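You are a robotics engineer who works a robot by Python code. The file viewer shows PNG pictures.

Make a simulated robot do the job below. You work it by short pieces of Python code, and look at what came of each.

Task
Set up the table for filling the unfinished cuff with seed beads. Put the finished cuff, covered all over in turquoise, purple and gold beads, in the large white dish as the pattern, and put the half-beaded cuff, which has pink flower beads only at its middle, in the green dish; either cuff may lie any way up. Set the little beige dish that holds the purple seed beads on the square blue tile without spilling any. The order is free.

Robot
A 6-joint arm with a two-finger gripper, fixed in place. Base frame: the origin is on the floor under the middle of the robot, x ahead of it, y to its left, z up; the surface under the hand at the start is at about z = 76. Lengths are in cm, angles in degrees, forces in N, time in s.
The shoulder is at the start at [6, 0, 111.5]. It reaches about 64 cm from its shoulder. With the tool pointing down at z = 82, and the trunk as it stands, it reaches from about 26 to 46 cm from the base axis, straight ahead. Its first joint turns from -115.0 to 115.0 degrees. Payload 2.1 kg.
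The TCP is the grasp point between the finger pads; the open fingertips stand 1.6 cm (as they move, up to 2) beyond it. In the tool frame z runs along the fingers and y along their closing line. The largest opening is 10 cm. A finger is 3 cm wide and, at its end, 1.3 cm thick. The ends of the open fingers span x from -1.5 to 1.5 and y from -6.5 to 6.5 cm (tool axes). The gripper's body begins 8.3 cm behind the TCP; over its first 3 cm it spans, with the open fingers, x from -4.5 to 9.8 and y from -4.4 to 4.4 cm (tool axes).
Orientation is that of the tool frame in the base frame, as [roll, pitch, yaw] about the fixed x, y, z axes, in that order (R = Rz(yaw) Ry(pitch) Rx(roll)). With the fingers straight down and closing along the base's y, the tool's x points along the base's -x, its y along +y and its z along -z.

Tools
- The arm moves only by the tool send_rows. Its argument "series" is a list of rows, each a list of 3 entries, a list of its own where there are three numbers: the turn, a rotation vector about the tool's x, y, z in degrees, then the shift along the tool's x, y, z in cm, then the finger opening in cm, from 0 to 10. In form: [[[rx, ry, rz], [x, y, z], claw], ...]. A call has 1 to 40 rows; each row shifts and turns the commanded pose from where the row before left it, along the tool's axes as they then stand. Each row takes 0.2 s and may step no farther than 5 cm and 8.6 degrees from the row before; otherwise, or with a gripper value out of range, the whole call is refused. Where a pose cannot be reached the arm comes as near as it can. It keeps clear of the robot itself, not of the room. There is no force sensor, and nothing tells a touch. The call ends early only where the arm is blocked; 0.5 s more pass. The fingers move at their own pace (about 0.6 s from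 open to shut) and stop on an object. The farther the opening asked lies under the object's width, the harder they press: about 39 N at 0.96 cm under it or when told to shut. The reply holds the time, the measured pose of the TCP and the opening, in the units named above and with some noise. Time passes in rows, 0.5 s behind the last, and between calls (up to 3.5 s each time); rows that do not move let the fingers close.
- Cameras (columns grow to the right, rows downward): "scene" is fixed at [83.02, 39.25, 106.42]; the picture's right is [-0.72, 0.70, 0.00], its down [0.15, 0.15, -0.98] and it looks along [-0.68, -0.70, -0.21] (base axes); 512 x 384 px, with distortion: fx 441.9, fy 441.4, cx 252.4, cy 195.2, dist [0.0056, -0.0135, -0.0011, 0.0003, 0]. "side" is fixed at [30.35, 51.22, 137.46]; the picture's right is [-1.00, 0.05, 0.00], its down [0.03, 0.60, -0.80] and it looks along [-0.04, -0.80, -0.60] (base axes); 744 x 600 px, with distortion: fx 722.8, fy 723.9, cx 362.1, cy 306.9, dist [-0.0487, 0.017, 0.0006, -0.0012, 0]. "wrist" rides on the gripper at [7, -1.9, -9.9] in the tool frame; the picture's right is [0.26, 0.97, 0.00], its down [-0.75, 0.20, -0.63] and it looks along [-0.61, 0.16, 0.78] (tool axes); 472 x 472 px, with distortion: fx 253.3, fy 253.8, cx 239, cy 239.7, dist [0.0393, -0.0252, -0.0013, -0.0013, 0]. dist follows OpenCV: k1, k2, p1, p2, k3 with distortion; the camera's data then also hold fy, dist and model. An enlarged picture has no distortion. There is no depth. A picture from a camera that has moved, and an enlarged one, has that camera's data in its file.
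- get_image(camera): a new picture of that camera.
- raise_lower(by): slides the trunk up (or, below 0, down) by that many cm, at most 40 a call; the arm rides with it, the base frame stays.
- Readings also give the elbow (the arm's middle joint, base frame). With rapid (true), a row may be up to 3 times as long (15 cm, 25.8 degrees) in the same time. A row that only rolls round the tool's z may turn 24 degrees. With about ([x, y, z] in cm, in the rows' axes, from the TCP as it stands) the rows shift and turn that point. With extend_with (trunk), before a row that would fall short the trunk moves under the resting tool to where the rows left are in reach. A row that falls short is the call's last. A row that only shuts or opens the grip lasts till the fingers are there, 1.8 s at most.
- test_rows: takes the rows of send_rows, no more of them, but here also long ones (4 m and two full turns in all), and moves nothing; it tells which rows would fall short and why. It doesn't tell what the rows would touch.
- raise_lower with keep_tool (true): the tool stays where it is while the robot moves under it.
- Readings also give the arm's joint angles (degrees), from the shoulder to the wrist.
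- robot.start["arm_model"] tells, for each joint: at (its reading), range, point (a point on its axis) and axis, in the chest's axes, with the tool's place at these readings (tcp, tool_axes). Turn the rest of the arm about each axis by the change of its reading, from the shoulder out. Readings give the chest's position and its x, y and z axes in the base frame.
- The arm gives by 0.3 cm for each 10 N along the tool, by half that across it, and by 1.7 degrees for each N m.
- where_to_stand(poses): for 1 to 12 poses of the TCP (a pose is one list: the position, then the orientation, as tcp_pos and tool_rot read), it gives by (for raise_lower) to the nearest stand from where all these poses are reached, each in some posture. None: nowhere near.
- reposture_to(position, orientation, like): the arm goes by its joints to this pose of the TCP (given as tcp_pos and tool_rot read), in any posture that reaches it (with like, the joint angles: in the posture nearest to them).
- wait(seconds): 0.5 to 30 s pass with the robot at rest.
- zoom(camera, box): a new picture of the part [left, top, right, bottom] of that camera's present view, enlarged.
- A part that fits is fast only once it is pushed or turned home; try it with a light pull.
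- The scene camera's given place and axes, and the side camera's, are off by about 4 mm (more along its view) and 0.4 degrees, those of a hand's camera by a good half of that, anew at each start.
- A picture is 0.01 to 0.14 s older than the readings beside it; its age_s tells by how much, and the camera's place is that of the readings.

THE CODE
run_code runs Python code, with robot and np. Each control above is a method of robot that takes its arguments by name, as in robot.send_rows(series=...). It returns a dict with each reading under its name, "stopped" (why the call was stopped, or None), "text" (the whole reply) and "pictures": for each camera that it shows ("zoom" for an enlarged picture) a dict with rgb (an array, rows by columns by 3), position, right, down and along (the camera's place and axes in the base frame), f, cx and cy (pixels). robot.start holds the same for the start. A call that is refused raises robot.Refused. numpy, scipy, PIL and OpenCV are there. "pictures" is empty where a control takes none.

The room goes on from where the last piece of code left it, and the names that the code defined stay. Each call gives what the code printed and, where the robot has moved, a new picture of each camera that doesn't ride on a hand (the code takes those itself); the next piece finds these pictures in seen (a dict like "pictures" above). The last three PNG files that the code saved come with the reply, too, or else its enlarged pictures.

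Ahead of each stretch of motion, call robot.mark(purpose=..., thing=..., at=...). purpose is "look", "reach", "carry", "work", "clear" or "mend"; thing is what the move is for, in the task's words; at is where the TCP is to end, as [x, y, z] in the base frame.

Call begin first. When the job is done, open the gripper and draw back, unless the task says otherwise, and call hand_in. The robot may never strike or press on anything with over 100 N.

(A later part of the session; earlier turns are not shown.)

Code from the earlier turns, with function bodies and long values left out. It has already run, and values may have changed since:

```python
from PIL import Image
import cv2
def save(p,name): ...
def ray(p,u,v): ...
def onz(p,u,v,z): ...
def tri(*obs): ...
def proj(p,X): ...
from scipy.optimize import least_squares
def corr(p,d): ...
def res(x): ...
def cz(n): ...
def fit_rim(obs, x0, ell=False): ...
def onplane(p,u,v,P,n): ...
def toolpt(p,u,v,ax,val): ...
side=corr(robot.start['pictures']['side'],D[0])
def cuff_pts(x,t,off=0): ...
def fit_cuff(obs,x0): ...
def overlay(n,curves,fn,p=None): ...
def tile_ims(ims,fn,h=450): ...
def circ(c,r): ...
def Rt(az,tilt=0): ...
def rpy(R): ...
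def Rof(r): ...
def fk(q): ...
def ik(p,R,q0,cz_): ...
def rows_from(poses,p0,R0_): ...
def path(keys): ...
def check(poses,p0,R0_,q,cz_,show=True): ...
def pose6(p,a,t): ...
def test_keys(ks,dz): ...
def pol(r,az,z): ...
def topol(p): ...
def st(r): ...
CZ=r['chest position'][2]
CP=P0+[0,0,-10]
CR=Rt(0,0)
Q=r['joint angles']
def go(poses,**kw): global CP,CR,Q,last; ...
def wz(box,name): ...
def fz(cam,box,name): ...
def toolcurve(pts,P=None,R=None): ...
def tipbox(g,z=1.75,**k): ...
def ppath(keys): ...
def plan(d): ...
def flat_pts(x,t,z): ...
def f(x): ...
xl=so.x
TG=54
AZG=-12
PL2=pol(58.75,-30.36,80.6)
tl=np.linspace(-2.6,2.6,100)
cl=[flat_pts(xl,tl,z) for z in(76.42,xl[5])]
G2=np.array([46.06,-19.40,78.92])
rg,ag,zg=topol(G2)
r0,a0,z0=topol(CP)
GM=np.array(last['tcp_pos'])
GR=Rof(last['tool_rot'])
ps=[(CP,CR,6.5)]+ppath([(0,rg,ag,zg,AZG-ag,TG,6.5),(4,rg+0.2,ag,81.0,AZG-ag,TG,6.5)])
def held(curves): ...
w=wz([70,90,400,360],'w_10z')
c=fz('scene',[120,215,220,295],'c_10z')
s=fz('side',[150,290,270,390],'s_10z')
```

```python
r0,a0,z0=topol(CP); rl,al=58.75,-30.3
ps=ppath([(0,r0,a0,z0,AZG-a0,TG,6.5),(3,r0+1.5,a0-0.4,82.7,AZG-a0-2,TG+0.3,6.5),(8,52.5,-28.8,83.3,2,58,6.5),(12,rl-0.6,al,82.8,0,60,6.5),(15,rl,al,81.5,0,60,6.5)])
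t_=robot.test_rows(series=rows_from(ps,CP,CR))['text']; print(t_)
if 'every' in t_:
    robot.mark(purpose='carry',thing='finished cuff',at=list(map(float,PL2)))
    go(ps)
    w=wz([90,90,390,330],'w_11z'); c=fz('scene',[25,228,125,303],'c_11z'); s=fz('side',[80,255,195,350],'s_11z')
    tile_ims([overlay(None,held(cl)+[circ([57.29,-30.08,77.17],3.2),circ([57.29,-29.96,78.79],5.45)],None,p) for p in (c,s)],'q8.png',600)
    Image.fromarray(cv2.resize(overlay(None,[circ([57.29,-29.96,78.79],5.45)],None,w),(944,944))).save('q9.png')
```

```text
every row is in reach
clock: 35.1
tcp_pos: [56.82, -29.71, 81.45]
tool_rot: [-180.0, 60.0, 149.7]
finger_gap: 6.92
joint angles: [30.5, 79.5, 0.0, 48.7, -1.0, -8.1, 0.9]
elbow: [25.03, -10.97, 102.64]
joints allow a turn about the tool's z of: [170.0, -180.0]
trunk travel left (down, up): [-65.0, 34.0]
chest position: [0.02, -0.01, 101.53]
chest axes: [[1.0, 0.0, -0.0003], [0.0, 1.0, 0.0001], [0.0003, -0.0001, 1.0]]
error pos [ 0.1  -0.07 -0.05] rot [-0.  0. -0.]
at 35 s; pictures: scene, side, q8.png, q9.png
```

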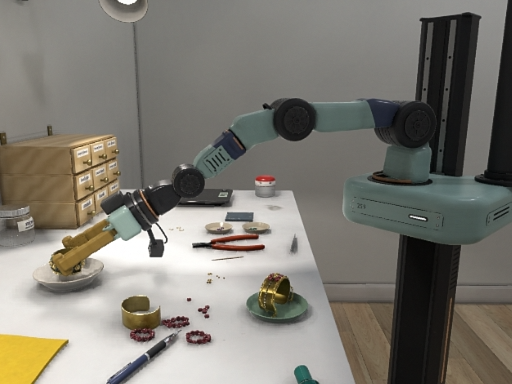

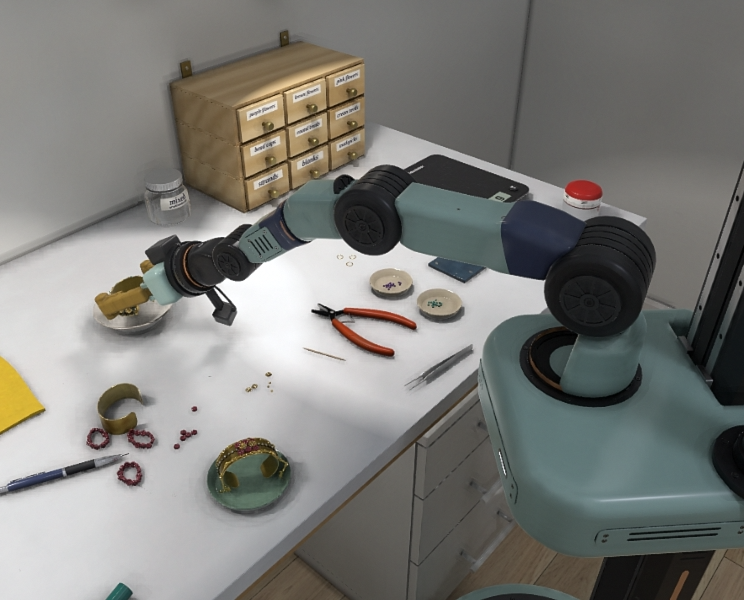

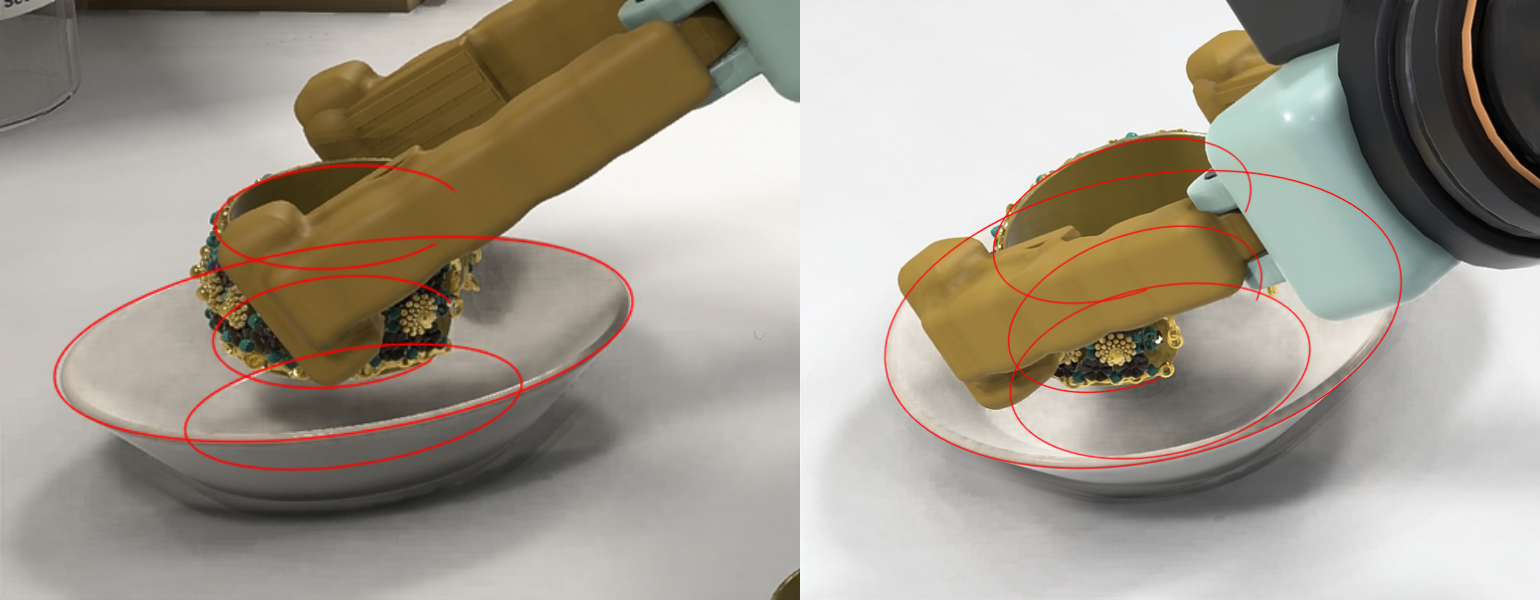

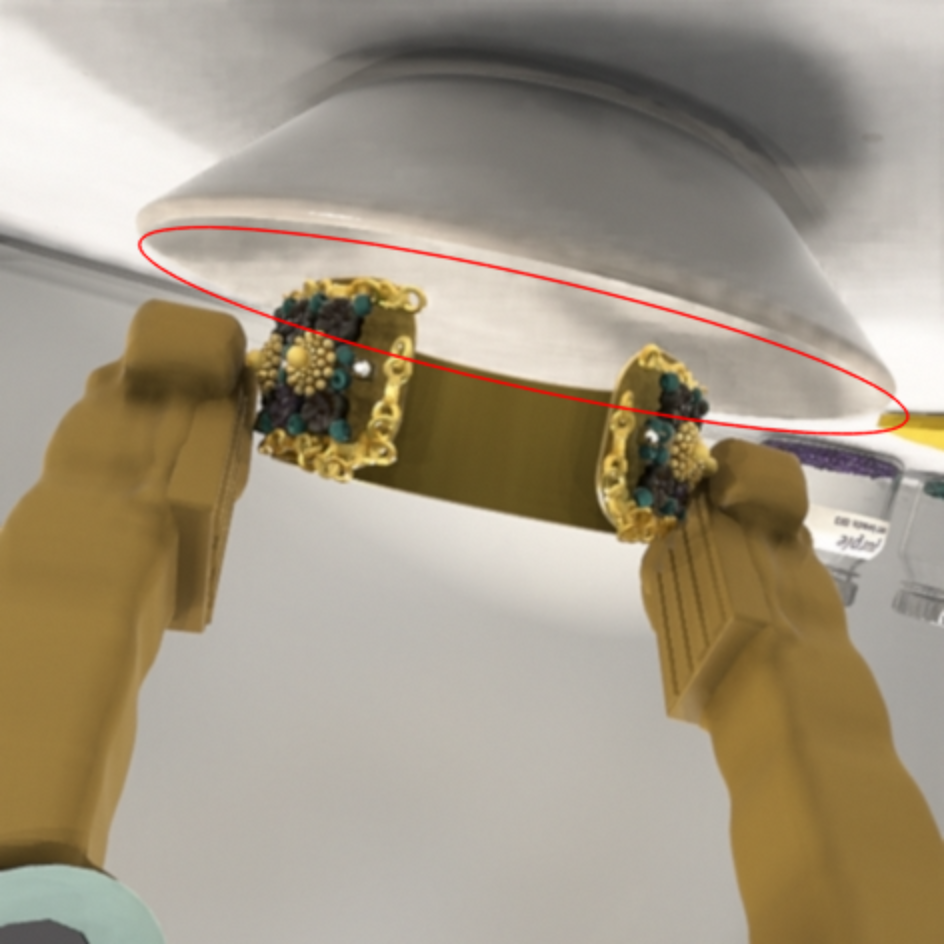

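```python
r0,a0,z0=topol(CP)
robot.mark(purpose='carry',thing='finished cuff',at=list(map(float,pol(r0-0.1,a0,80.5))))
ps=ppath([(0,r0,a0,z0,0,60,6.5),(3,r0-0.1,a0,80.5,0,60,6.5)])
go(ps)
w=wz([90,90,390,330],'w_12z'); c=fz('scene',[25,228,125,303],'c_12z'); s=fz('side',[80,255,195,350],'s_12z')
tile_ims([c['rgb'],s['rgb'],w['rgb']],'q10.png',560)
```

```text
clock: 35.9
tcp_pos: [56.65, -29.75, 80.38]
tool_rot: [-179.9, 60.0, 149.7]
finger_gap: 6.92
joint angles: [30.4, 81.5, 0.0, 47.5, -0.7, -9.1, 0.6]
elbow: [25.08, -10.92, 101.75]
joints allow a turn about the tool's z of: [170.0, -170.0]
trunk travel left (down, up): [-65.0, 34.0]
chest position: [0.01, -0.0, 101.53]
chest axes: [[1.0, 0.0, -0.0002], [0.0, 1.0, 0.0], [0.0002, 0.0, 1.0]]
error pos [ 0.01 -0.16 -0.12] rot [-0.04  0.03 -0.09]
at 36 s; pictures: scene, side, q10.png
```

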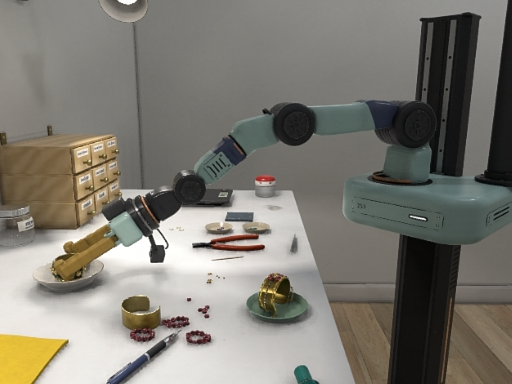

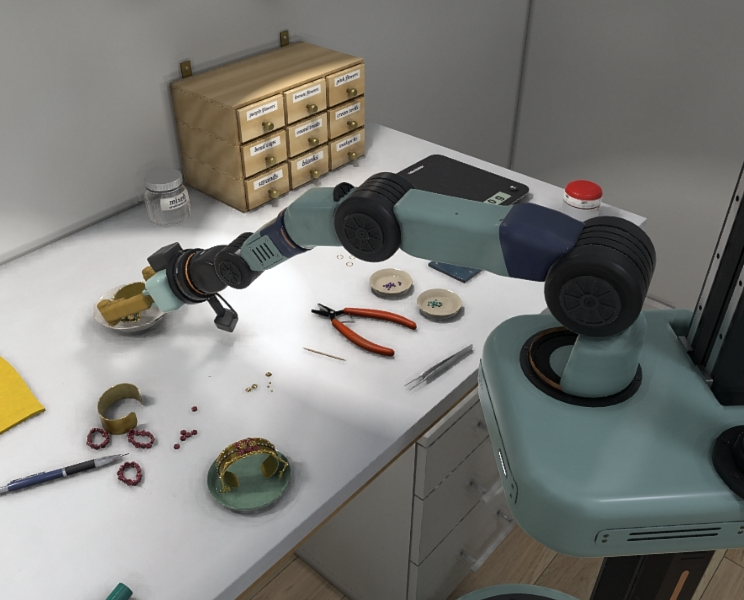

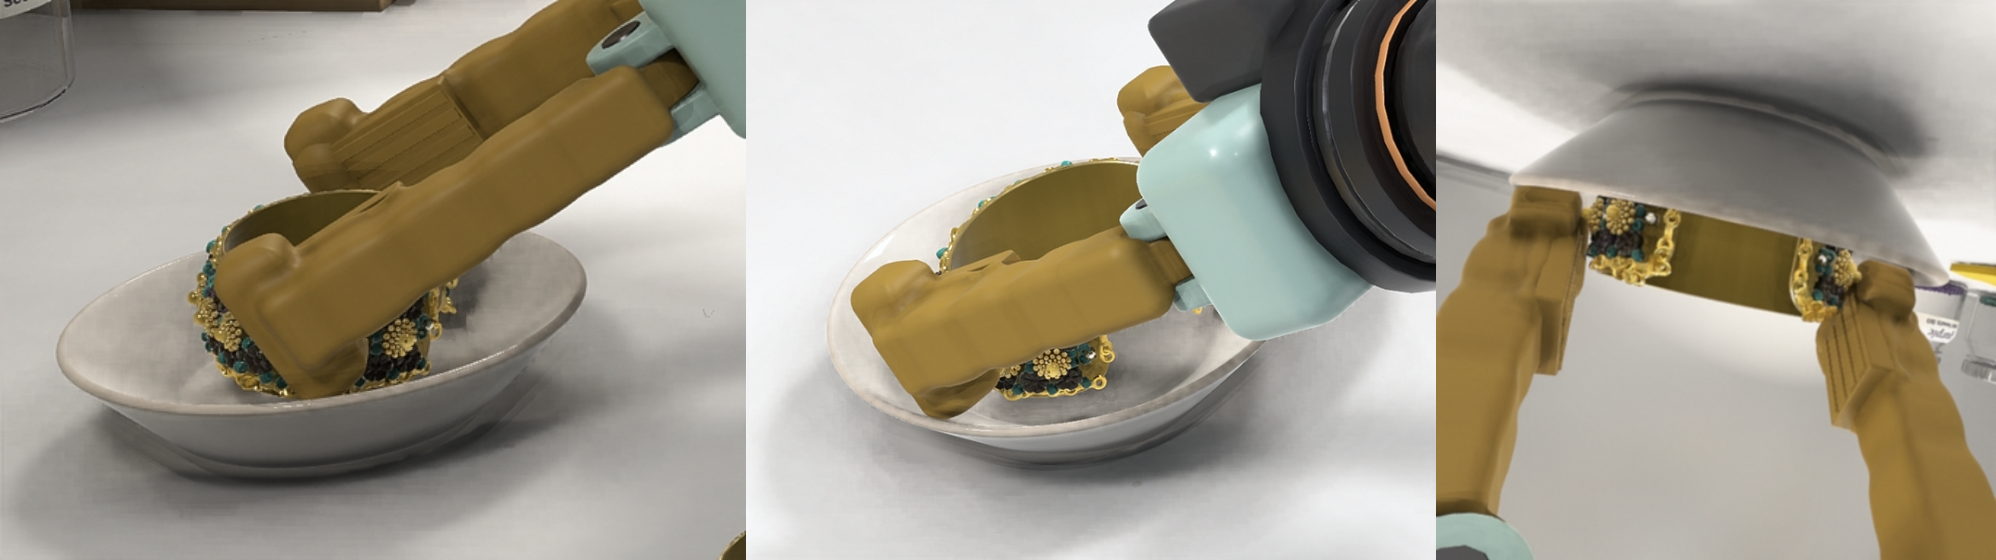

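```python
r0,a0,z0=topol(CP)
ps=[(CP,CR,7.4),(CP,CR,7.4)]+ppath([(0,r0,a0,z0,0,60,7.4),(2,r0-0.3,a0,82.2,0,60,7.4),(5,r0-2.5,a0,85.0,0,60,8.4)])
robot.mark(purpose='clear',thing='finished cuff',at=list(map(float,ps[-1][0])))
go(ps)
w=wz([90,30,390,290],'w_13z'); c=fz('scene',[25,228,125,303],'c_13z'); s=fz('side',[80,255,195,350],'s_13z')
tile_ims([overlay(None,[circ([57.29,-29.96,78.79],5.45)],None,p) for p in (c,s,w)],'q11.png',560)
print('cabinet',[onz(side,u,v,76.4) for u,v in [(245,212),(365,165),(186,183)]])
r0,a0,z0=topol(CP); DP=np.array([21.25,-35.36,78.5]); rd,ad,_=topol(DP)
def plan2(d): return ppath([(0,r0,a0,z0,d*0,60,8.4),(4,51.5,-34,86.5,d,46,8.4),(10,42,-54,86.5,d,13,8.4),(15,rd,ad,82.5,0,0,8.4)])
check(plan2(0),CP,CR,Q,CZ)
for d in(-0.5,0,0.5): print(robot.test_rows(series=rows_from(plan2(d),CP,CR))['text'])
```

```text
clock: 38.1
tcp_pos: [54.39, -28.44, 85.11]
tool_rot: [-180.0, 60.1, 149.8]
finger_gap: 8.42
joint angles: [30.4, 63.8, 0.0, 72.3, -0.4, -16.1, 0.3]
elbow: [23.86, -10.5, 108.11]
joints allow a turn about the tool's z of: [170.0, -170.0]
trunk travel left (down, up): [-65.0, 34.0]
chest position: [-0.0, -0.0, 101.53]
chest axes: [[1.0, 0.0, 0.0001], [0.0, 1.0, 0.0], [-0.0001, 0.0, 1.0]]
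error pos [-0.09 -0.11  0.11] rot [-0.05 -0.09  0.1 ]
cabinet [array([ 44.38, -59.29,  76.4 ]), array([ 22.6 , -76.46,  76.4 ]), array([ 56.14, -71.02,  76.4 ])]
[ 53.91 -28.35  85.23] step 0.6 cm 1.4 deg g 8.4 [ 31.  62.   0.  74.  -0. -15.   0.] 0.00
[ 52.48 -28.43  85.75] step 1.5 cm 3.6 deg g 8.4 [ 32.  58.  -0.  77.  -0. -10.   0.] 0.00
[ 50.61 -28.57  86.27] step 1.9 cm 4.7 deg g 8.4 [33. 54. -0. 80. -0. -4.  0.] 0.00
[ 48.7 -28.8  86.5] step 1.9 cm 4.8 deg g 8.4 [34. 50. -0. 82.  1.  2. -1.] 0.00
[ 46.43 -29.43  86.5 ] step 2.4 cm 5.3 deg g 8.4 [36. 48. -0. 82.  0.  8. -0.] 0.00
[ 43.44 -30.48  86.5 ] step 3.2 cm 6.6 deg g 8.4 [39. 46. -0. 82.  0. 17. -0.] 0.00
[ 40.05 -31.63  86.5 ] step 3.6 cm 7.3 deg g 8.4 [43. 45. -0. 80.  0. 26. -0.] 0.00
[ 36.57 -32.65  86.5 ] step 3.6 cm 7.3 deg g 8.4 [47. 45. -0. 77.  0. 35. -0.] 0.00
[ 33.34 -33.43  86.5 ] step 3.3 cm 6.7 deg g 8.4 [51. 45. -0. 74.  0. 43. -0.] 0.00
[ 30.69 -33.98  86.5 ] step 2.7 cm 5.4 deg g 8.4 [54. 46. -0. 72.  0. 50. -0.] 0.00
[ 28.25 -34.46  86.08] step 2.5 cm 4.8 deg g 8.4 [57. 47. -0. 69.  0. 54. -0.] 0.00
[ 25.72 -34.89  85.09] step 2.8 cm 4.9 deg g 8.4 [61. 49. -0. 68. -0. 57. -0.] 0.00
[ 23.47 -35.18  83.91] step 2.6 cm 4.3 deg g 8.4 [64. 52. -0. 67. -0. 59. -0.] 0.00
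[ 21.86 -35.32  82.92] step 1.9 cm 3.1 deg g 8.4 [66. 54. -0. 66. -0. 60. -0.] 0.00
[ 21.25 -35.36  82.5 ] step 0.7 cm 1.2 deg g 8.4 [67. 54. -0. 65. -0. 60. -0.] 0.00
every row is in reach
every row is in reach
every row is in reach
at 38 s; pictures: scene, side, q11.png
```

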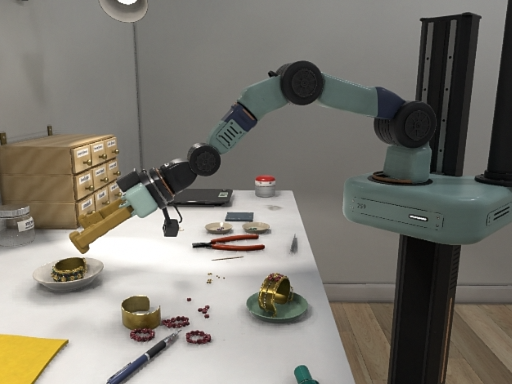

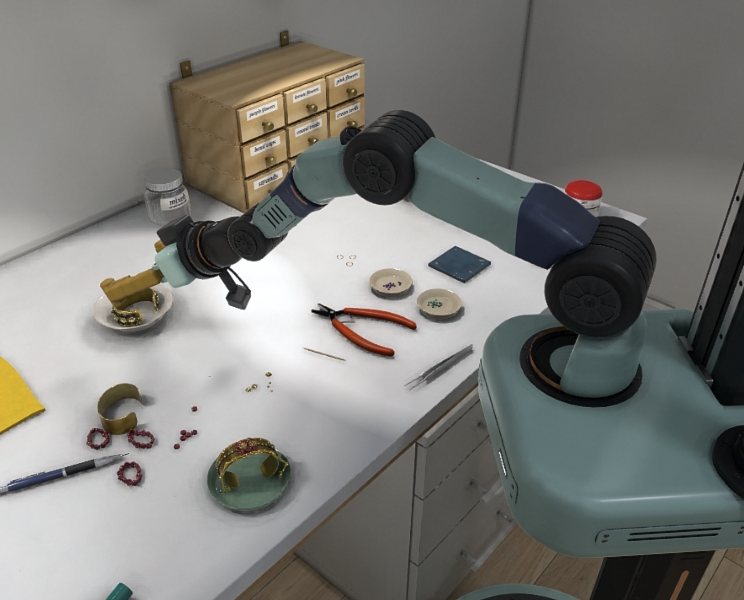

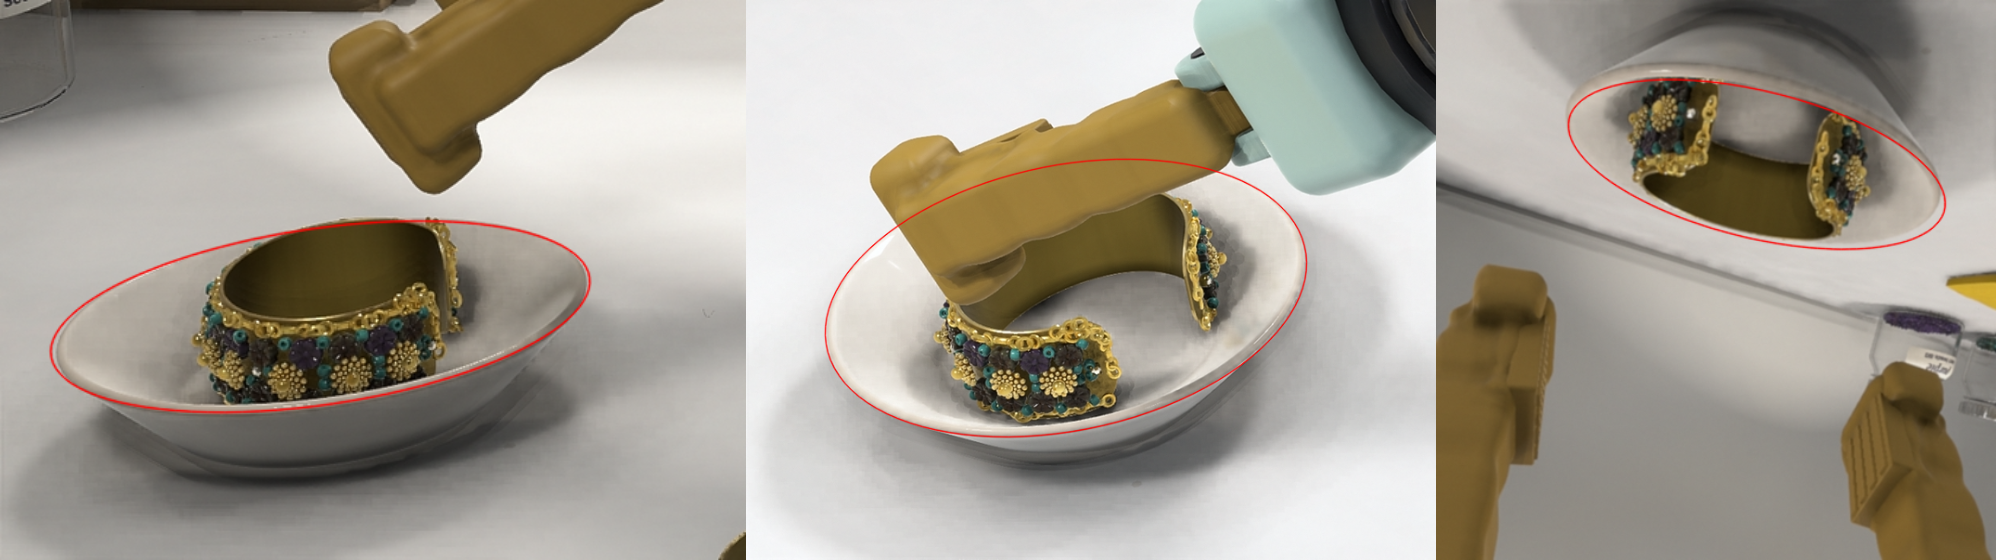

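```python
robot.mark(purpose='reach',thing='little beige dish with the purple seed beads',at=list(map(float,DP)))
go(plan2(0))
rim=[circ([21.25,-35.36,77.54],3.19)]; tile=[np.array([[15.14,-40.26,77.07],[10.33,-35.35,77.07],[5.43,-40.18,77.07],[10.17,-45.16,77.07],[15.14,-40.26,77.07]])]
w=wz([90,60,390,330],'w_14z'); c=fz('scene',[180,175,280,250],'c_14z'); s=fz('side',[340,215,470,325],'s_14z')
tile_ims([overlay(None,rim+tile+tipbox(8.6,1.65),None,p) for p in (c,s,w)],'r1.png',560)
w2=wz([175,105,305,235],'w_14zz'); overlay(None,rim,'r2.png',w2)
```

```text
clock: 41.5
tcp_pos: [21.1, -35.36, 82.42]
tool_rot: [179.8, 0.0, 113.4]
finger_gap: 8.42
joint angles: [67.1, 53.9, 0.0, 66.1, 0.3, 59.9, -0.6]
elbow: [13.44, -17.85, 111.8]
joints allow a turn about the tool's z of: [170.0, -170.0]
trunk travel left (down, up): [-65.0, 34.0]
chest position: [-0.01, -0.0, 101.53]
chest axes: [[1.0, 0.0, 0.0001], [0.0, 1.0, -0.0001], [-0.0001, 0.0001, 1.0]]
error pos [-0.15  0.   -0.08] rot [ 0.08 -0.18  0.07]
at 41 s; pictures: scene, side, r1.png, r2.png
```

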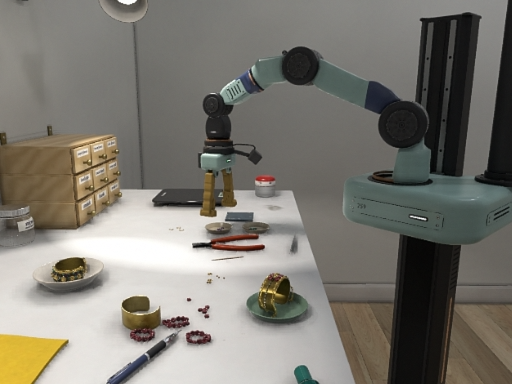

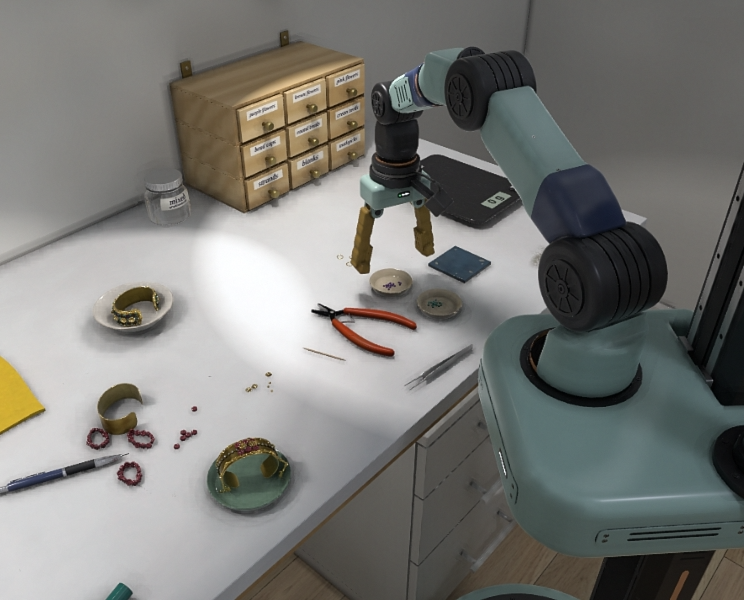

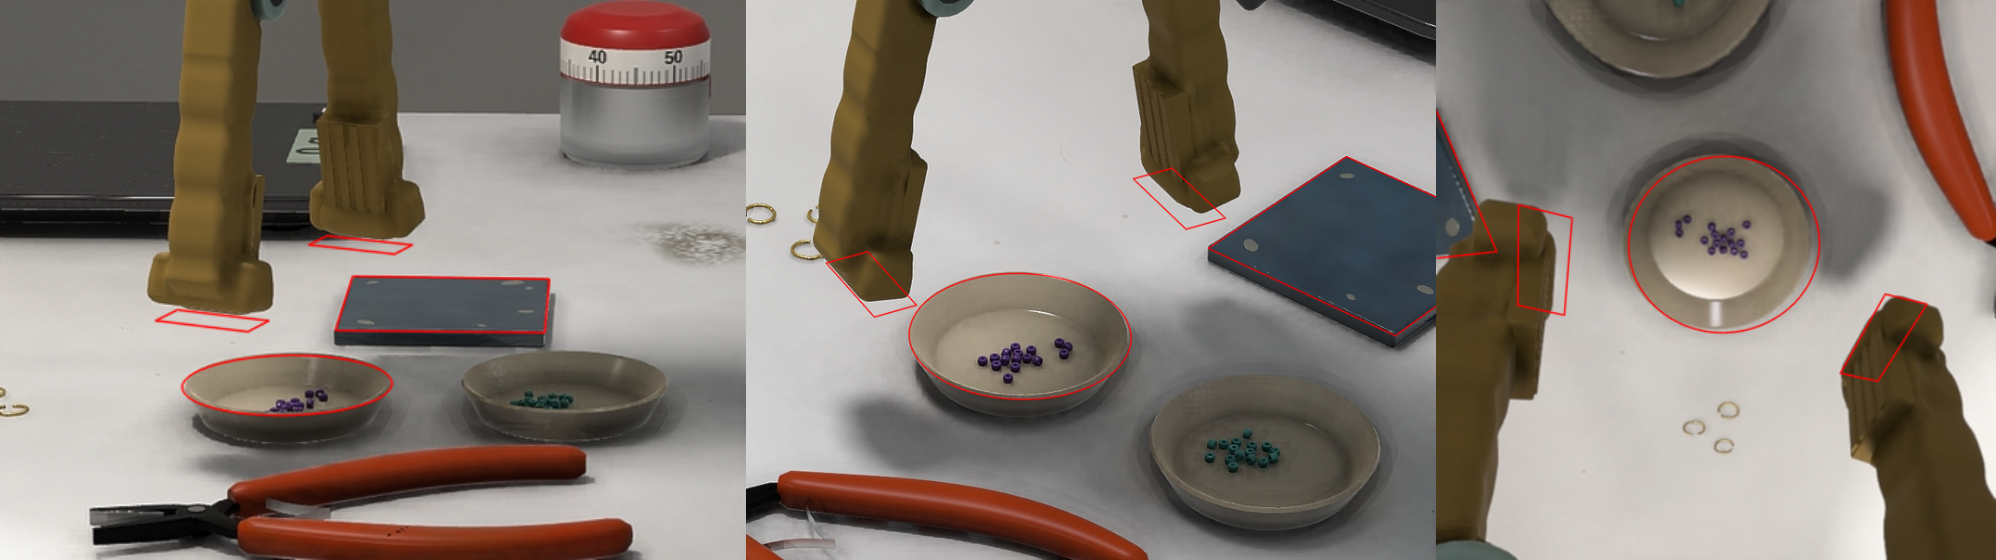

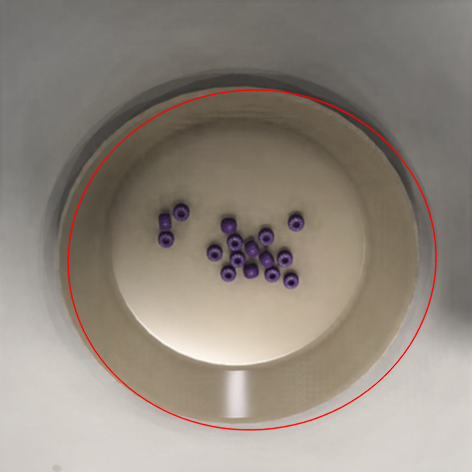

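```python
c=fz('scene',[180,180,262,241],'c_15z'); s=fz('side',[340,212,454,305],'s_15z')
Image.fromarray(cv2.resize(c['rgb'],None,fx=2,fy=2,interpolation=cv2.INTER_CUBIC)).save('r3.png')
Image.fromarray(cv2.resize(s['rgb'],None,fx=2,fy=2,interpolation=cv2.INTER_CUBIC)).save('r4.png')
pts=[(59,258),(418,250),(240,86),(240,423),(112,143),(365,132),(112,372),(365,372)]
def fitw(p,pts,R=3.17):
    so=least_squares(lambda x:[np.linalg.norm(onz(p,u,v,x[2])[:2]-x[:2])-R for u,v in pts],[21.2,-35.4,77.5]); return so.x,np.abs(so.fun).max()
for R in(3.12,3.17,3.22): print(R,fitw(w2,pts,R))
print(w2['position'],last['tcp_pos'])
```

```text
3.12 (array([ 21.05, -35.43,  77.47]), np.float64(0.05150011778869956))
3.17 (array([ 21.12, -35.52,  77.23]), np.float64(0.05232543998429007))
3.22 (array([ 21.2 , -35.61,  77.  ]), np.float64(0.05315076244818151))
[ 16.4  -29.8   92.32] [21.1, -35.36, 82.42]
at 41 s; pictures: r3.png, r4.png
```

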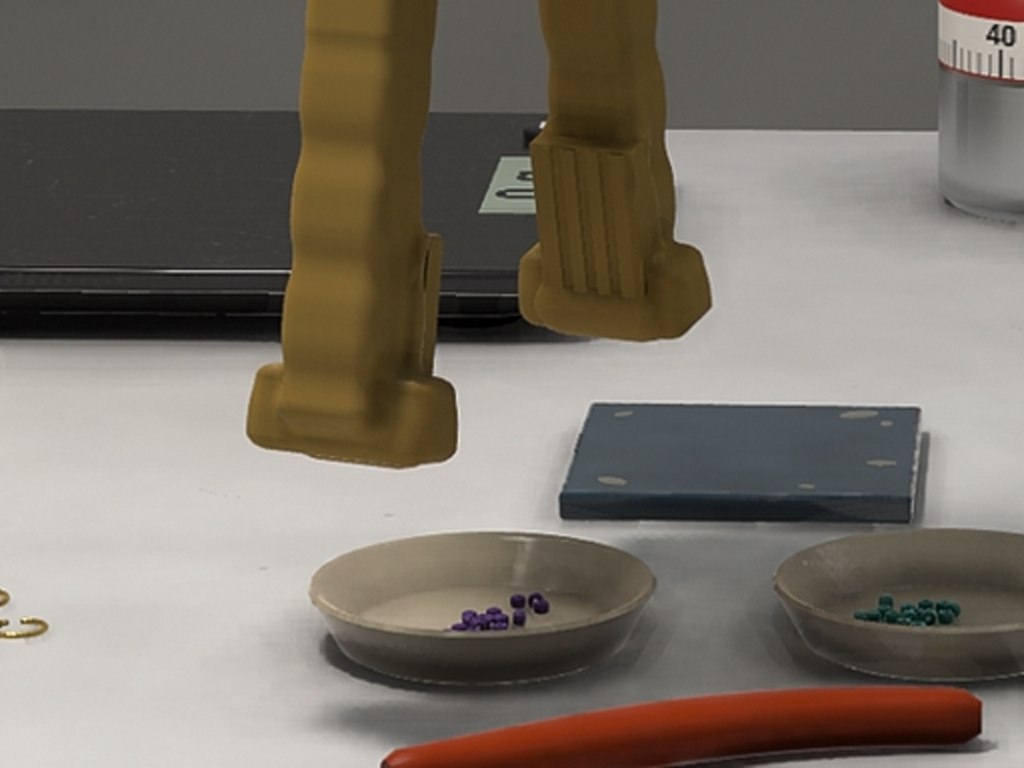

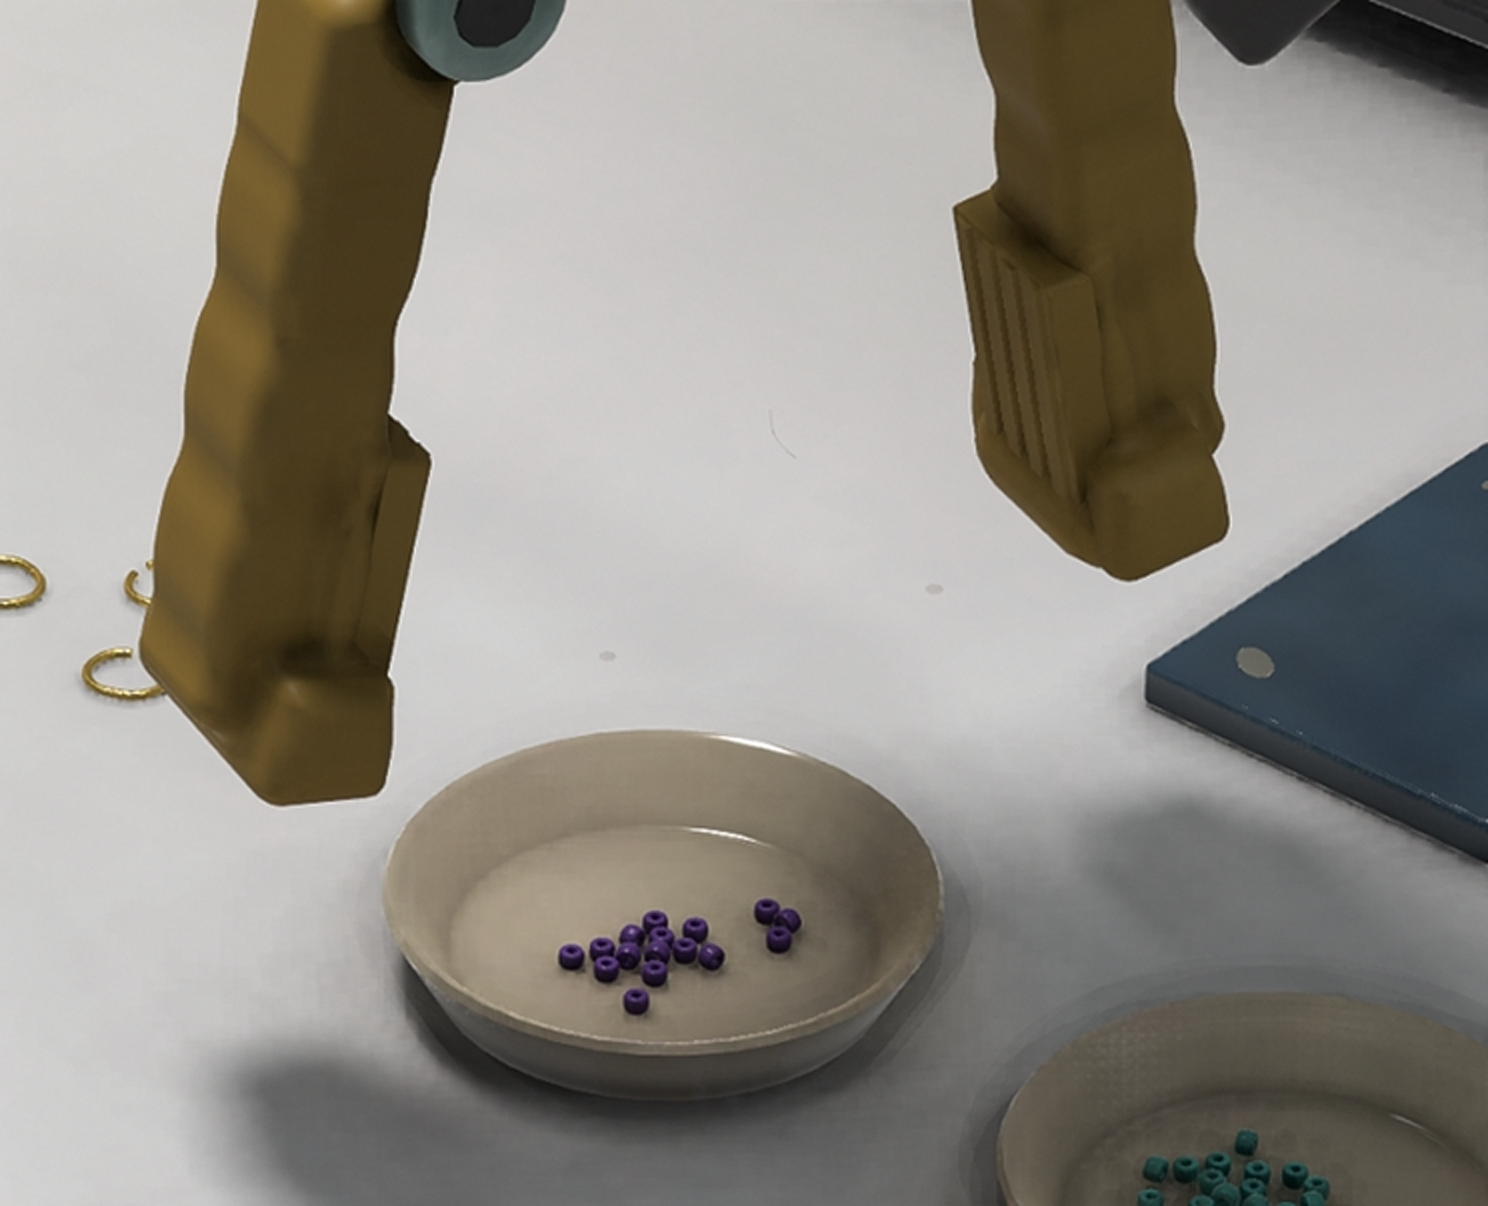

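```python
def T2(cp,sp): return tri((c,(cp[0]-.5)/2,(cp[1]-.5)/2),(s,(sp[0]-.5)/2,(sp[1]-.5)/2))
Pn=np.array(last['tcp_pos']); Rn=Rof(last['tool_rot'])
for n,cp,sp in [('far pad top -x',(531,144),(954,208)),('far pad top +x',(636,152),(1050,291)),('near pad top +x',(442,235),(431,457)),('far pad bot +x',(644,296),(1082,503)),('far tip +x inner',(668,338),(1125,579)),('far tip +x outer',(711,300),(1228,535)),('near tip +x outer',(402,467),(275,804)),('near tip +x inner',(455,455),(384,793)),('bead',(517,601),(778,939))]:
    X,e=T2(cp,sp); print(n,X,e,'tool',Rn.T@(X-Pn))
h=lambda L:[((u-.5)/2,(v-.5)/2) for u,v in L]
print('rim',fit_rim([(c,h([(309,593),(657,583),(490,532),(400,541),(590,543)])),(s,h([(384,900),(943,895),(660,730),(500,764),(820,767)]))],[21.2,-35.4,77.5,3.15]))
print('bottom',[onz(c,(u-.5)/2,(v-.5)/2,76.45) for u,v in[(485,682)]],[onz(s,(u-.5)/2,(v-.5)/2,76.45) for u,v in[(670,1099)]])
print('tile corner top/bot',T2((560,494),(1145,667)),T2((560,518),(1146,703)),'speck',T2((389,515),(934,589)),T2((264,568),(607,656)))
```

```text
far pad top -x [ 18.01 -37.68  84.91] [0.03, 0.03] tool [-0.9  -3.75 -2.5 ]
far pad top +x [ 17.18 -35.69  84.98] [0.06, 0.06] tool [ 1.25 -3.72 -2.57]
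near pad top +x [ 24.13 -32.8   84.96] [0.02, 0.02] tool [ 1.15  3.81 -2.53]
far pad bot +x [ 16.66 -36.05  82.06] [0.02, 0.02] tool [ 1.13 -4.35  0.34]
far tip +x inner [ 16.16 -35.92  81.17] [0.01, 0.01] tool [ 1.45 -4.76  1.23]
far tip +x outer [ 15.04 -35.94  81.7 ] [0.02, 0.02] tool [ 1.87 -5.79  0.7 ]
near tip +x outer [ 25.86 -31.8   81.32] [0.01, 0.01] tool [1.38 5.78 1.12]
near tip +x inner [ 24.67 -31.87  81.32] [0.02, 0.02] tool [1.79 4.66 1.12]
bead [ 19.98 -35.71  76.75] [0.15, 0.15] tool [ 0.12 -1.19  5.67]
rim (array([ 21.29, -35.27,  77.62,   3.16]), np.float64(0.09042751955535744))
bottom [array([ 22.77, -33.43,  76.45])] [array([ 21.41, -32.85,  76.45])]
tile corner top/bot (array([ 15.14, -40.31,  77.06]), [0.02, 0.02]) (array([ 15.1 , -40.35,  76.54]), [0.0, 0.0]) speck (array([ 17.31, -42.97,  76.51]), [0.03, 0.03]) (array([ 21.36, -41.72,  76.52]), [0.03, 0.03])
at 41 s; pictures: none, as the robot has not moved
```

```python
DP=np.array([21.33,-35.45,78.27])
robot.mark(purpose='reach',thing='little beige dish with the purple seed beads',at=list(map(float,DP)))
ps=path([(0,*CP,ad,0,7.7),(6,*DP,ad,0,7.7)])
ps+=[(ps[-1][0],ps[-1][1],g) for g in (6.7,5.75,5.75)]
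go(ps)
w=wz([120,130,360,370],'w_16z'); c=fz('scene',[180,195,262,256],'c_16z'); s=fz('side',[340,228,454,321],'s_16z')
tile_ims([c['rgb'],s['rgb'],w['rgb']],'r5.png',580)
GM=np.array(last['tcp_pos']); GR=Rof(last['tool_rot'])
```

```text
clock: 43.9
tcp_pos: [21.13, -35.52, 78.15]
tool_rot: [179.8, -0.1, 113.3]
finger_gap: 6.07
joint angles: [66.9, 60.8, 0.0, 65.0, 0.3, 54.2, -0.4]
elbow: [13.83, -19.06, 109.66]
joints allow a turn about the tool's z of: [170.0, -170.0]
trunk travel left (down, up): [-65.0, 34.0]
chest position: [-0.0, -0.01, 101.53]
chest axes: [[1.0, 0.0, 0.0], [0.0, 1.0, 0.0001], [0.0, -0.0001, 1.0]]
error pos [-0.2  -0.07 -0.12] rot [ 0.17 -0.14 -0.03]
at 44 s; pictures: scene, side
```

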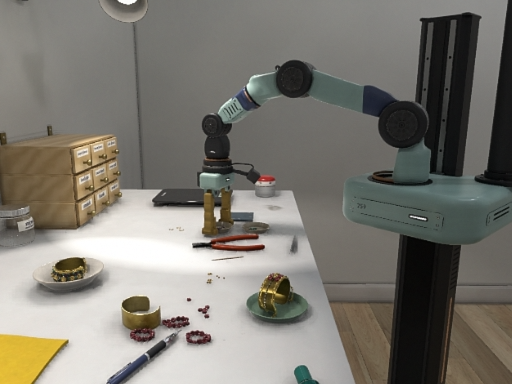

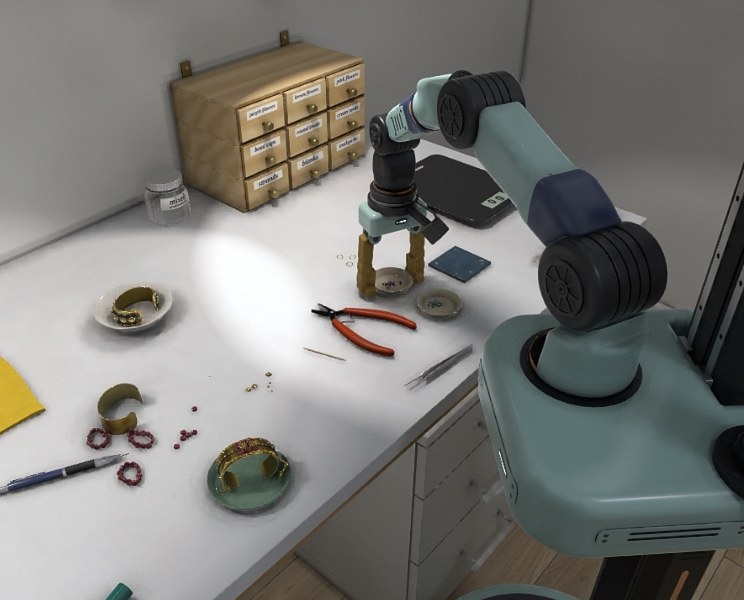

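View /workdir/runs/start0/r5.png

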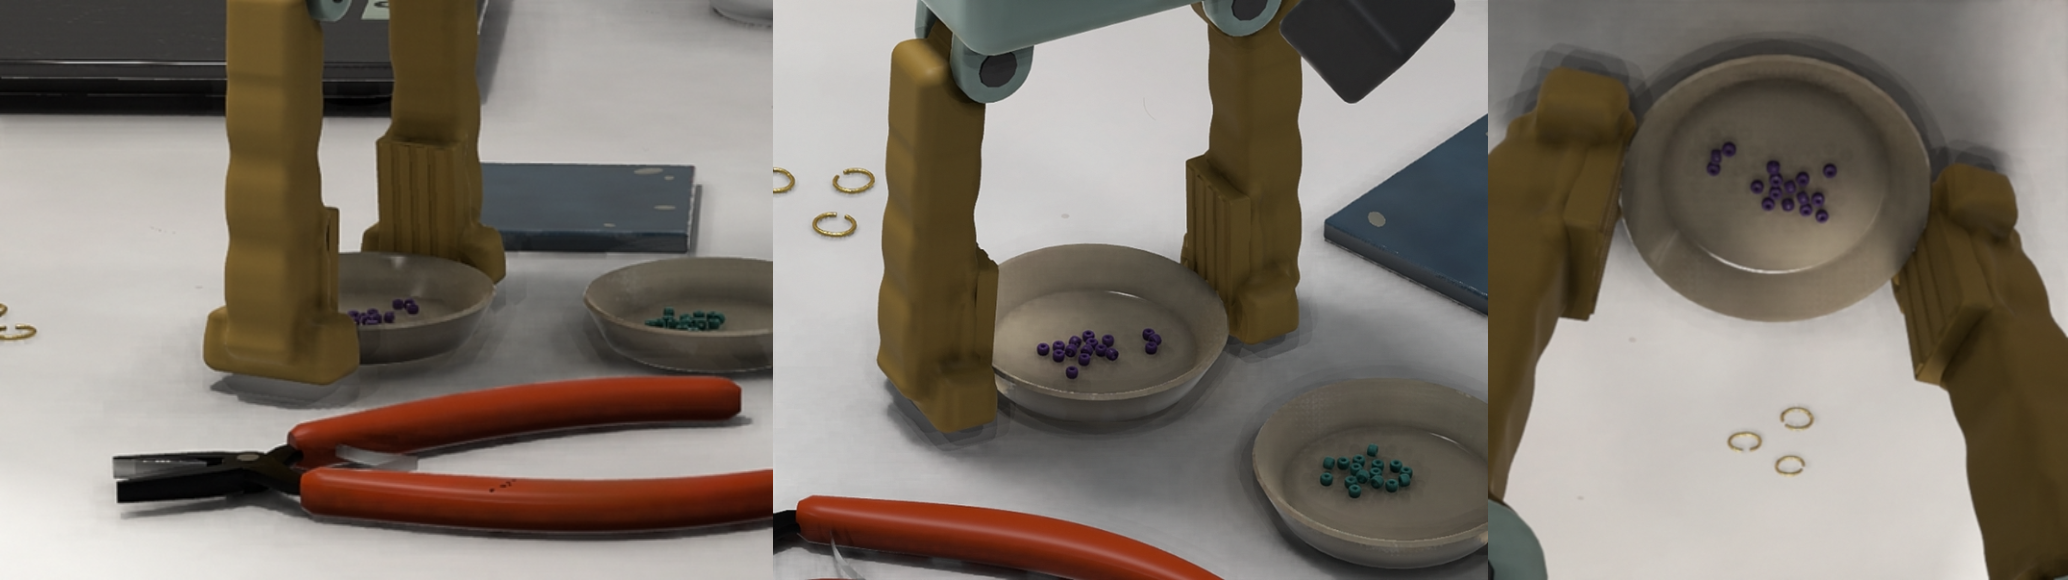

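```python
TP=np.array([10.27,-40.24,0])+(CP-np.array([21.29,-35.27,0])); TP[2]=CP[2]+0.54; print(TP)
robot.mark(purpose='carry',thing='little beige dish with the purple seed beads',at=list(map(float,TP)))
w_before=w
ps=path([(0,*CP,ad,0,5.75),(5,CP[0]-0.1,CP[1]-0.04,CP[2]+1.6,ad,0,5.75)])
go(ps)
w=wz([120,130,360,370],'w_17z'); c=fz('scene',[180,192,262,253],'c_17z'); s=fz('side',[340,222,454,315],'s_17z')
rim0=[circ([21.29,-35.27,77.62],3.16)]
tile_ims([overlay(None,held(rim0),None,c),overlay(None,held(rim0),None,s),w['rgb']],'r6.png',580)
```

```text
[ 10.31 -40.42  78.81]
clock: 45.2
tcp_pos: [21.16, -35.58, 79.82]
tool_rot: [179.8, -0.1, 113.3]
finger_gap: 6.07
joint angles: [67.0, 58.4, 0.0, 64.8, 0.3, 56.7, -0.5]
elbow: [13.74, -18.52, 110.55]
joints allow a turn about the tool's z of: [170.0, -170.0]
trunk travel left (down, up): [-65.0, 34.0]
chest position: [-0.0, -0.01, 101.53]
chest axes: [[1.0, 0.0, 0.0], [0.0, 1.0, 0.0001], [0.0, -0.0001, 1.0]]
error pos [-0.07 -0.09 -0.05] rot [ 0.17 -0.14 -0.03]
at 45 s; pictures: scene, side
```

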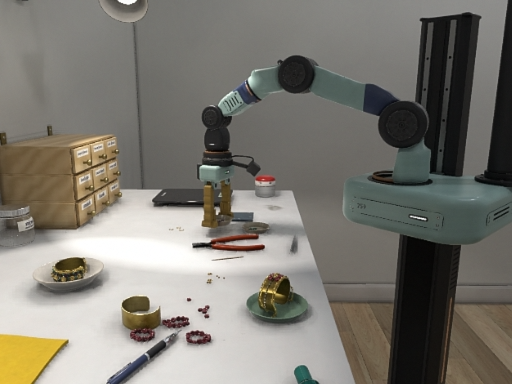

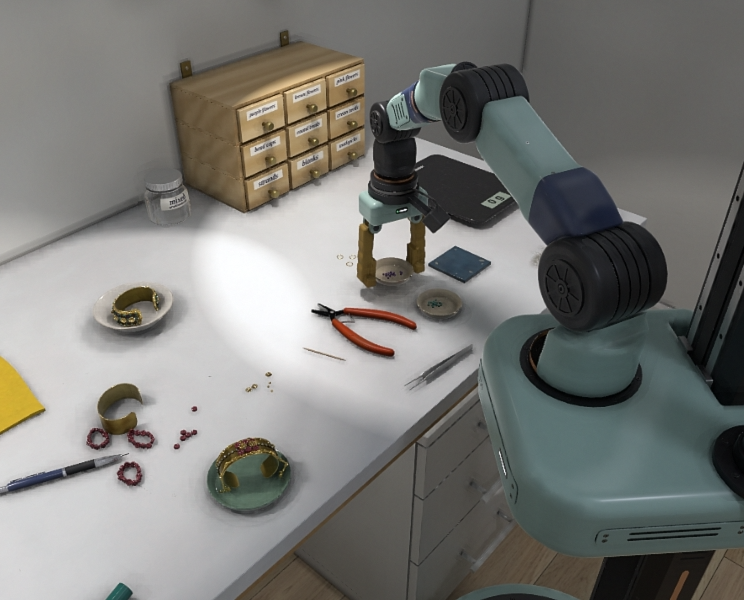

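View /workdir/runs/start0/r6.png

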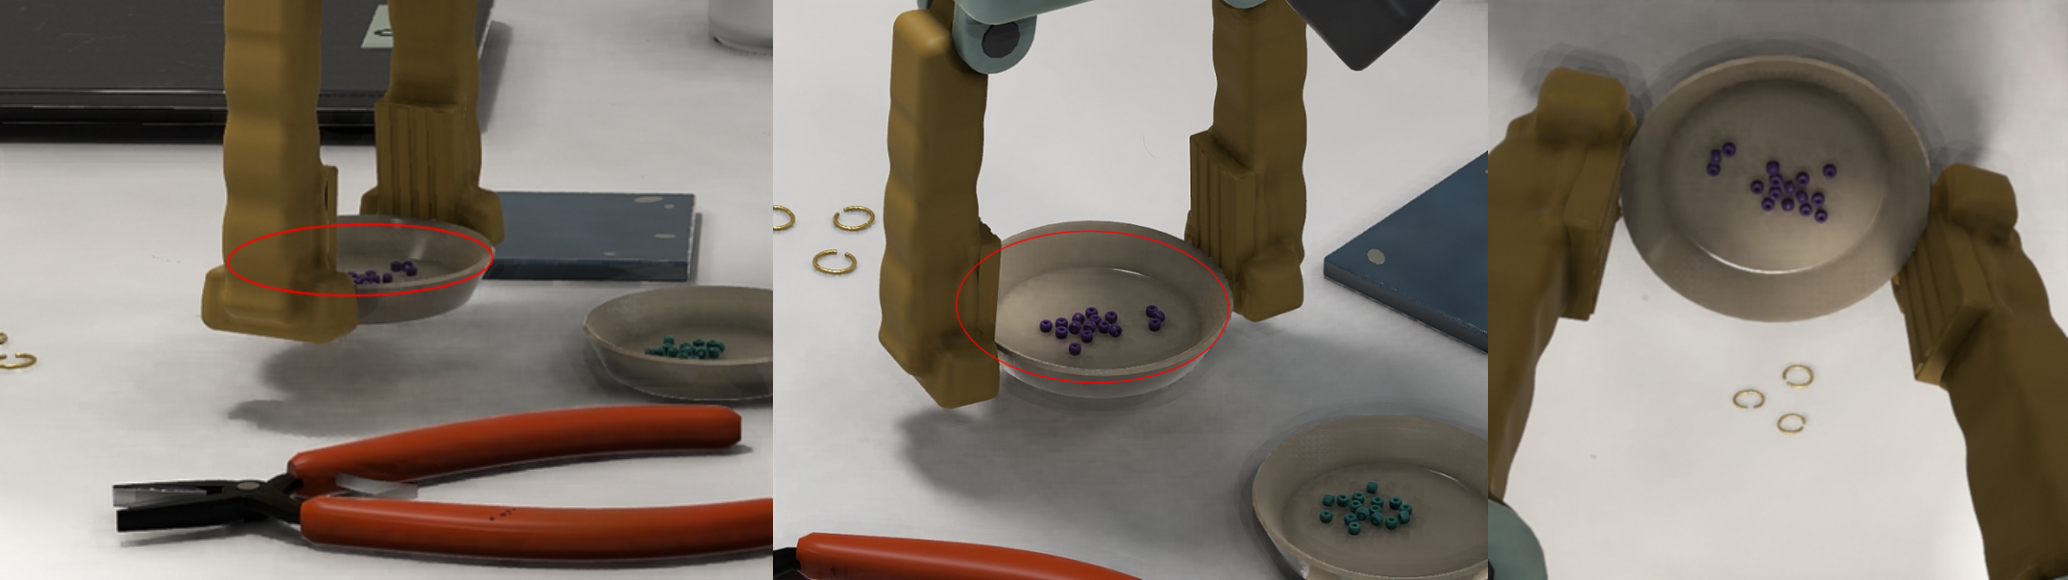

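```python
robot.mark(purpose='carry',thing='little beige dish with the purple seed beads',at=list(map(float,TP)))
p0=CP.copy(); p1=TP+[0,0.05,0.5]; N=14; ps=[]
for i in range(1,N+1):
    u=i/N; m=u**3*(10-15*u+6*u*u)
    p=p0+(p1-p0)*m; v=max(0,(u-0.55)/0.45); p[2]=p0[2]+0.25*np.sin(np.pi*min(1,u/0.9))**2+(p1[2]-p0[2])*v*v*(3-2*v)
    ps.append((p,Rt(ad,0),5.75))
check(ps,CP,CR,Q,CZ)
t_=robot.test_rows(series=rows_from(ps,CP,CR))['text']; print(t_)
if 'every' in t_:
    go(ps)
    w=wz([100,110,380,390],'w_18z'); c=fz('scene',[200,182,282,243],'c_18z'); s=fz('side',[402,205,516,298],'s_18z')
    tile_ims([overlay(None,held(rim0),None,c),overlay(None,held(rim0),None,s),w['rgb']],'r7.png',580)
```

```text
[ 21.19 -35.51  79.89] step 0.0 cm 0.0 deg g 5.8 [67. 58. -0. 65. -0. 57. -0.] 0.00
[ 20.98 -35.6   79.93] step 0.2 cm 0.0 deg g 5.8 [67. 58. -0. 65. -0. 57. -1.] 0.00
[ 20.47 -35.83  79.99] step 0.6 cm 0.0 deg g 5.8 [68. 58. -0. 65. -0. 57. -1.] 0.00
[ 19.65 -36.2   80.05] step 0.9 cm 0.0 deg g 5.8 [69. 58. -0. 65. -0. 57. -3.] 0.00
[ 18.54 -36.69  80.09] step 1.2 cm 0.0 deg g 5.8 [71. 58. -0. 64. -0. 57. -4.] 0.00
[ 17.21 -37.29  80.12] step 1.5 cm 0.0 deg g 5.8 [73. 59. -0. 63. -0. 58. -7.] 0.00
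[ 15.77 -37.93  80.11] step 1.6 cm 0.0 deg g 5.8 [76. 60. -0. 61. -0. 59. -9.] 0.00
[ 14.33 -38.57  80.07] step 1.6 cm 0.0 deg g 5.8 [ 78.  61.  -0.  59.  -0.  60. -11.] 0.00
[ 13.   -39.17  79.96] step 1.5 cm 0.0 deg g 5.8 [ 80.  62.  -0.  57.  -0.  61. -13.] 0.00
[ 11.89 -39.66  79.79] step 1.2 cm 0.0 deg g 5.8 [ 82.  64.  -0.  54.  -0.  62. -15.] 0.00
[ 11.07 -40.03  79.61] step 0.9 cm 0.0 deg g 5.8 [ 83.  65.  -0.  52.  -0.  63. -16.] 0.00
[ 10.56 -40.26  79.45] step 0.6 cm 0.0 deg g 5.8 [ 84.  66.  -0.  51.  -0.  64. -17.] 0.00
[ 10.35 -40.35  79.35] step 0.3 cm 0.0 deg g 5.8 [ 84.  66.  -0.  50.  -0.  64. -17.] 0.00
[ 10.31 -40.37  79.31] step 0.1 cm 0.0 deg g 5.8 [ 84.  66.  -0.  50.  -0.  64. -17.] 0.00
every row is in reach
clock: 48.2
tcp_pos: [10.37, -40.42, 79.21]
tool_rot: [-180.0, 0.1, 113.2]
finger_gap: 6.07
joint angles: [84.0, 66.4, 0.0, 50.0, 0.0, 63.5, -17.4]
elbow: [8.24, -21.23, 107.7]
joints allow a turn about the tool's z of: [190.0, -150.0]
trunk travel left (down, up): [-65.0, 34.0]
chest position: [-0.0, -0.01, 101.53]
chest axes: [[1.0, 0.0, 0.0], [0.0, 1.0, 0.0001], [0.0, -0.0001, 1.0]]
error pos [ 0.06 -0.05 -0.1 ] rot [-0.09 -0.04 -0.13]
at 48 s; pictures: scene, side
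```

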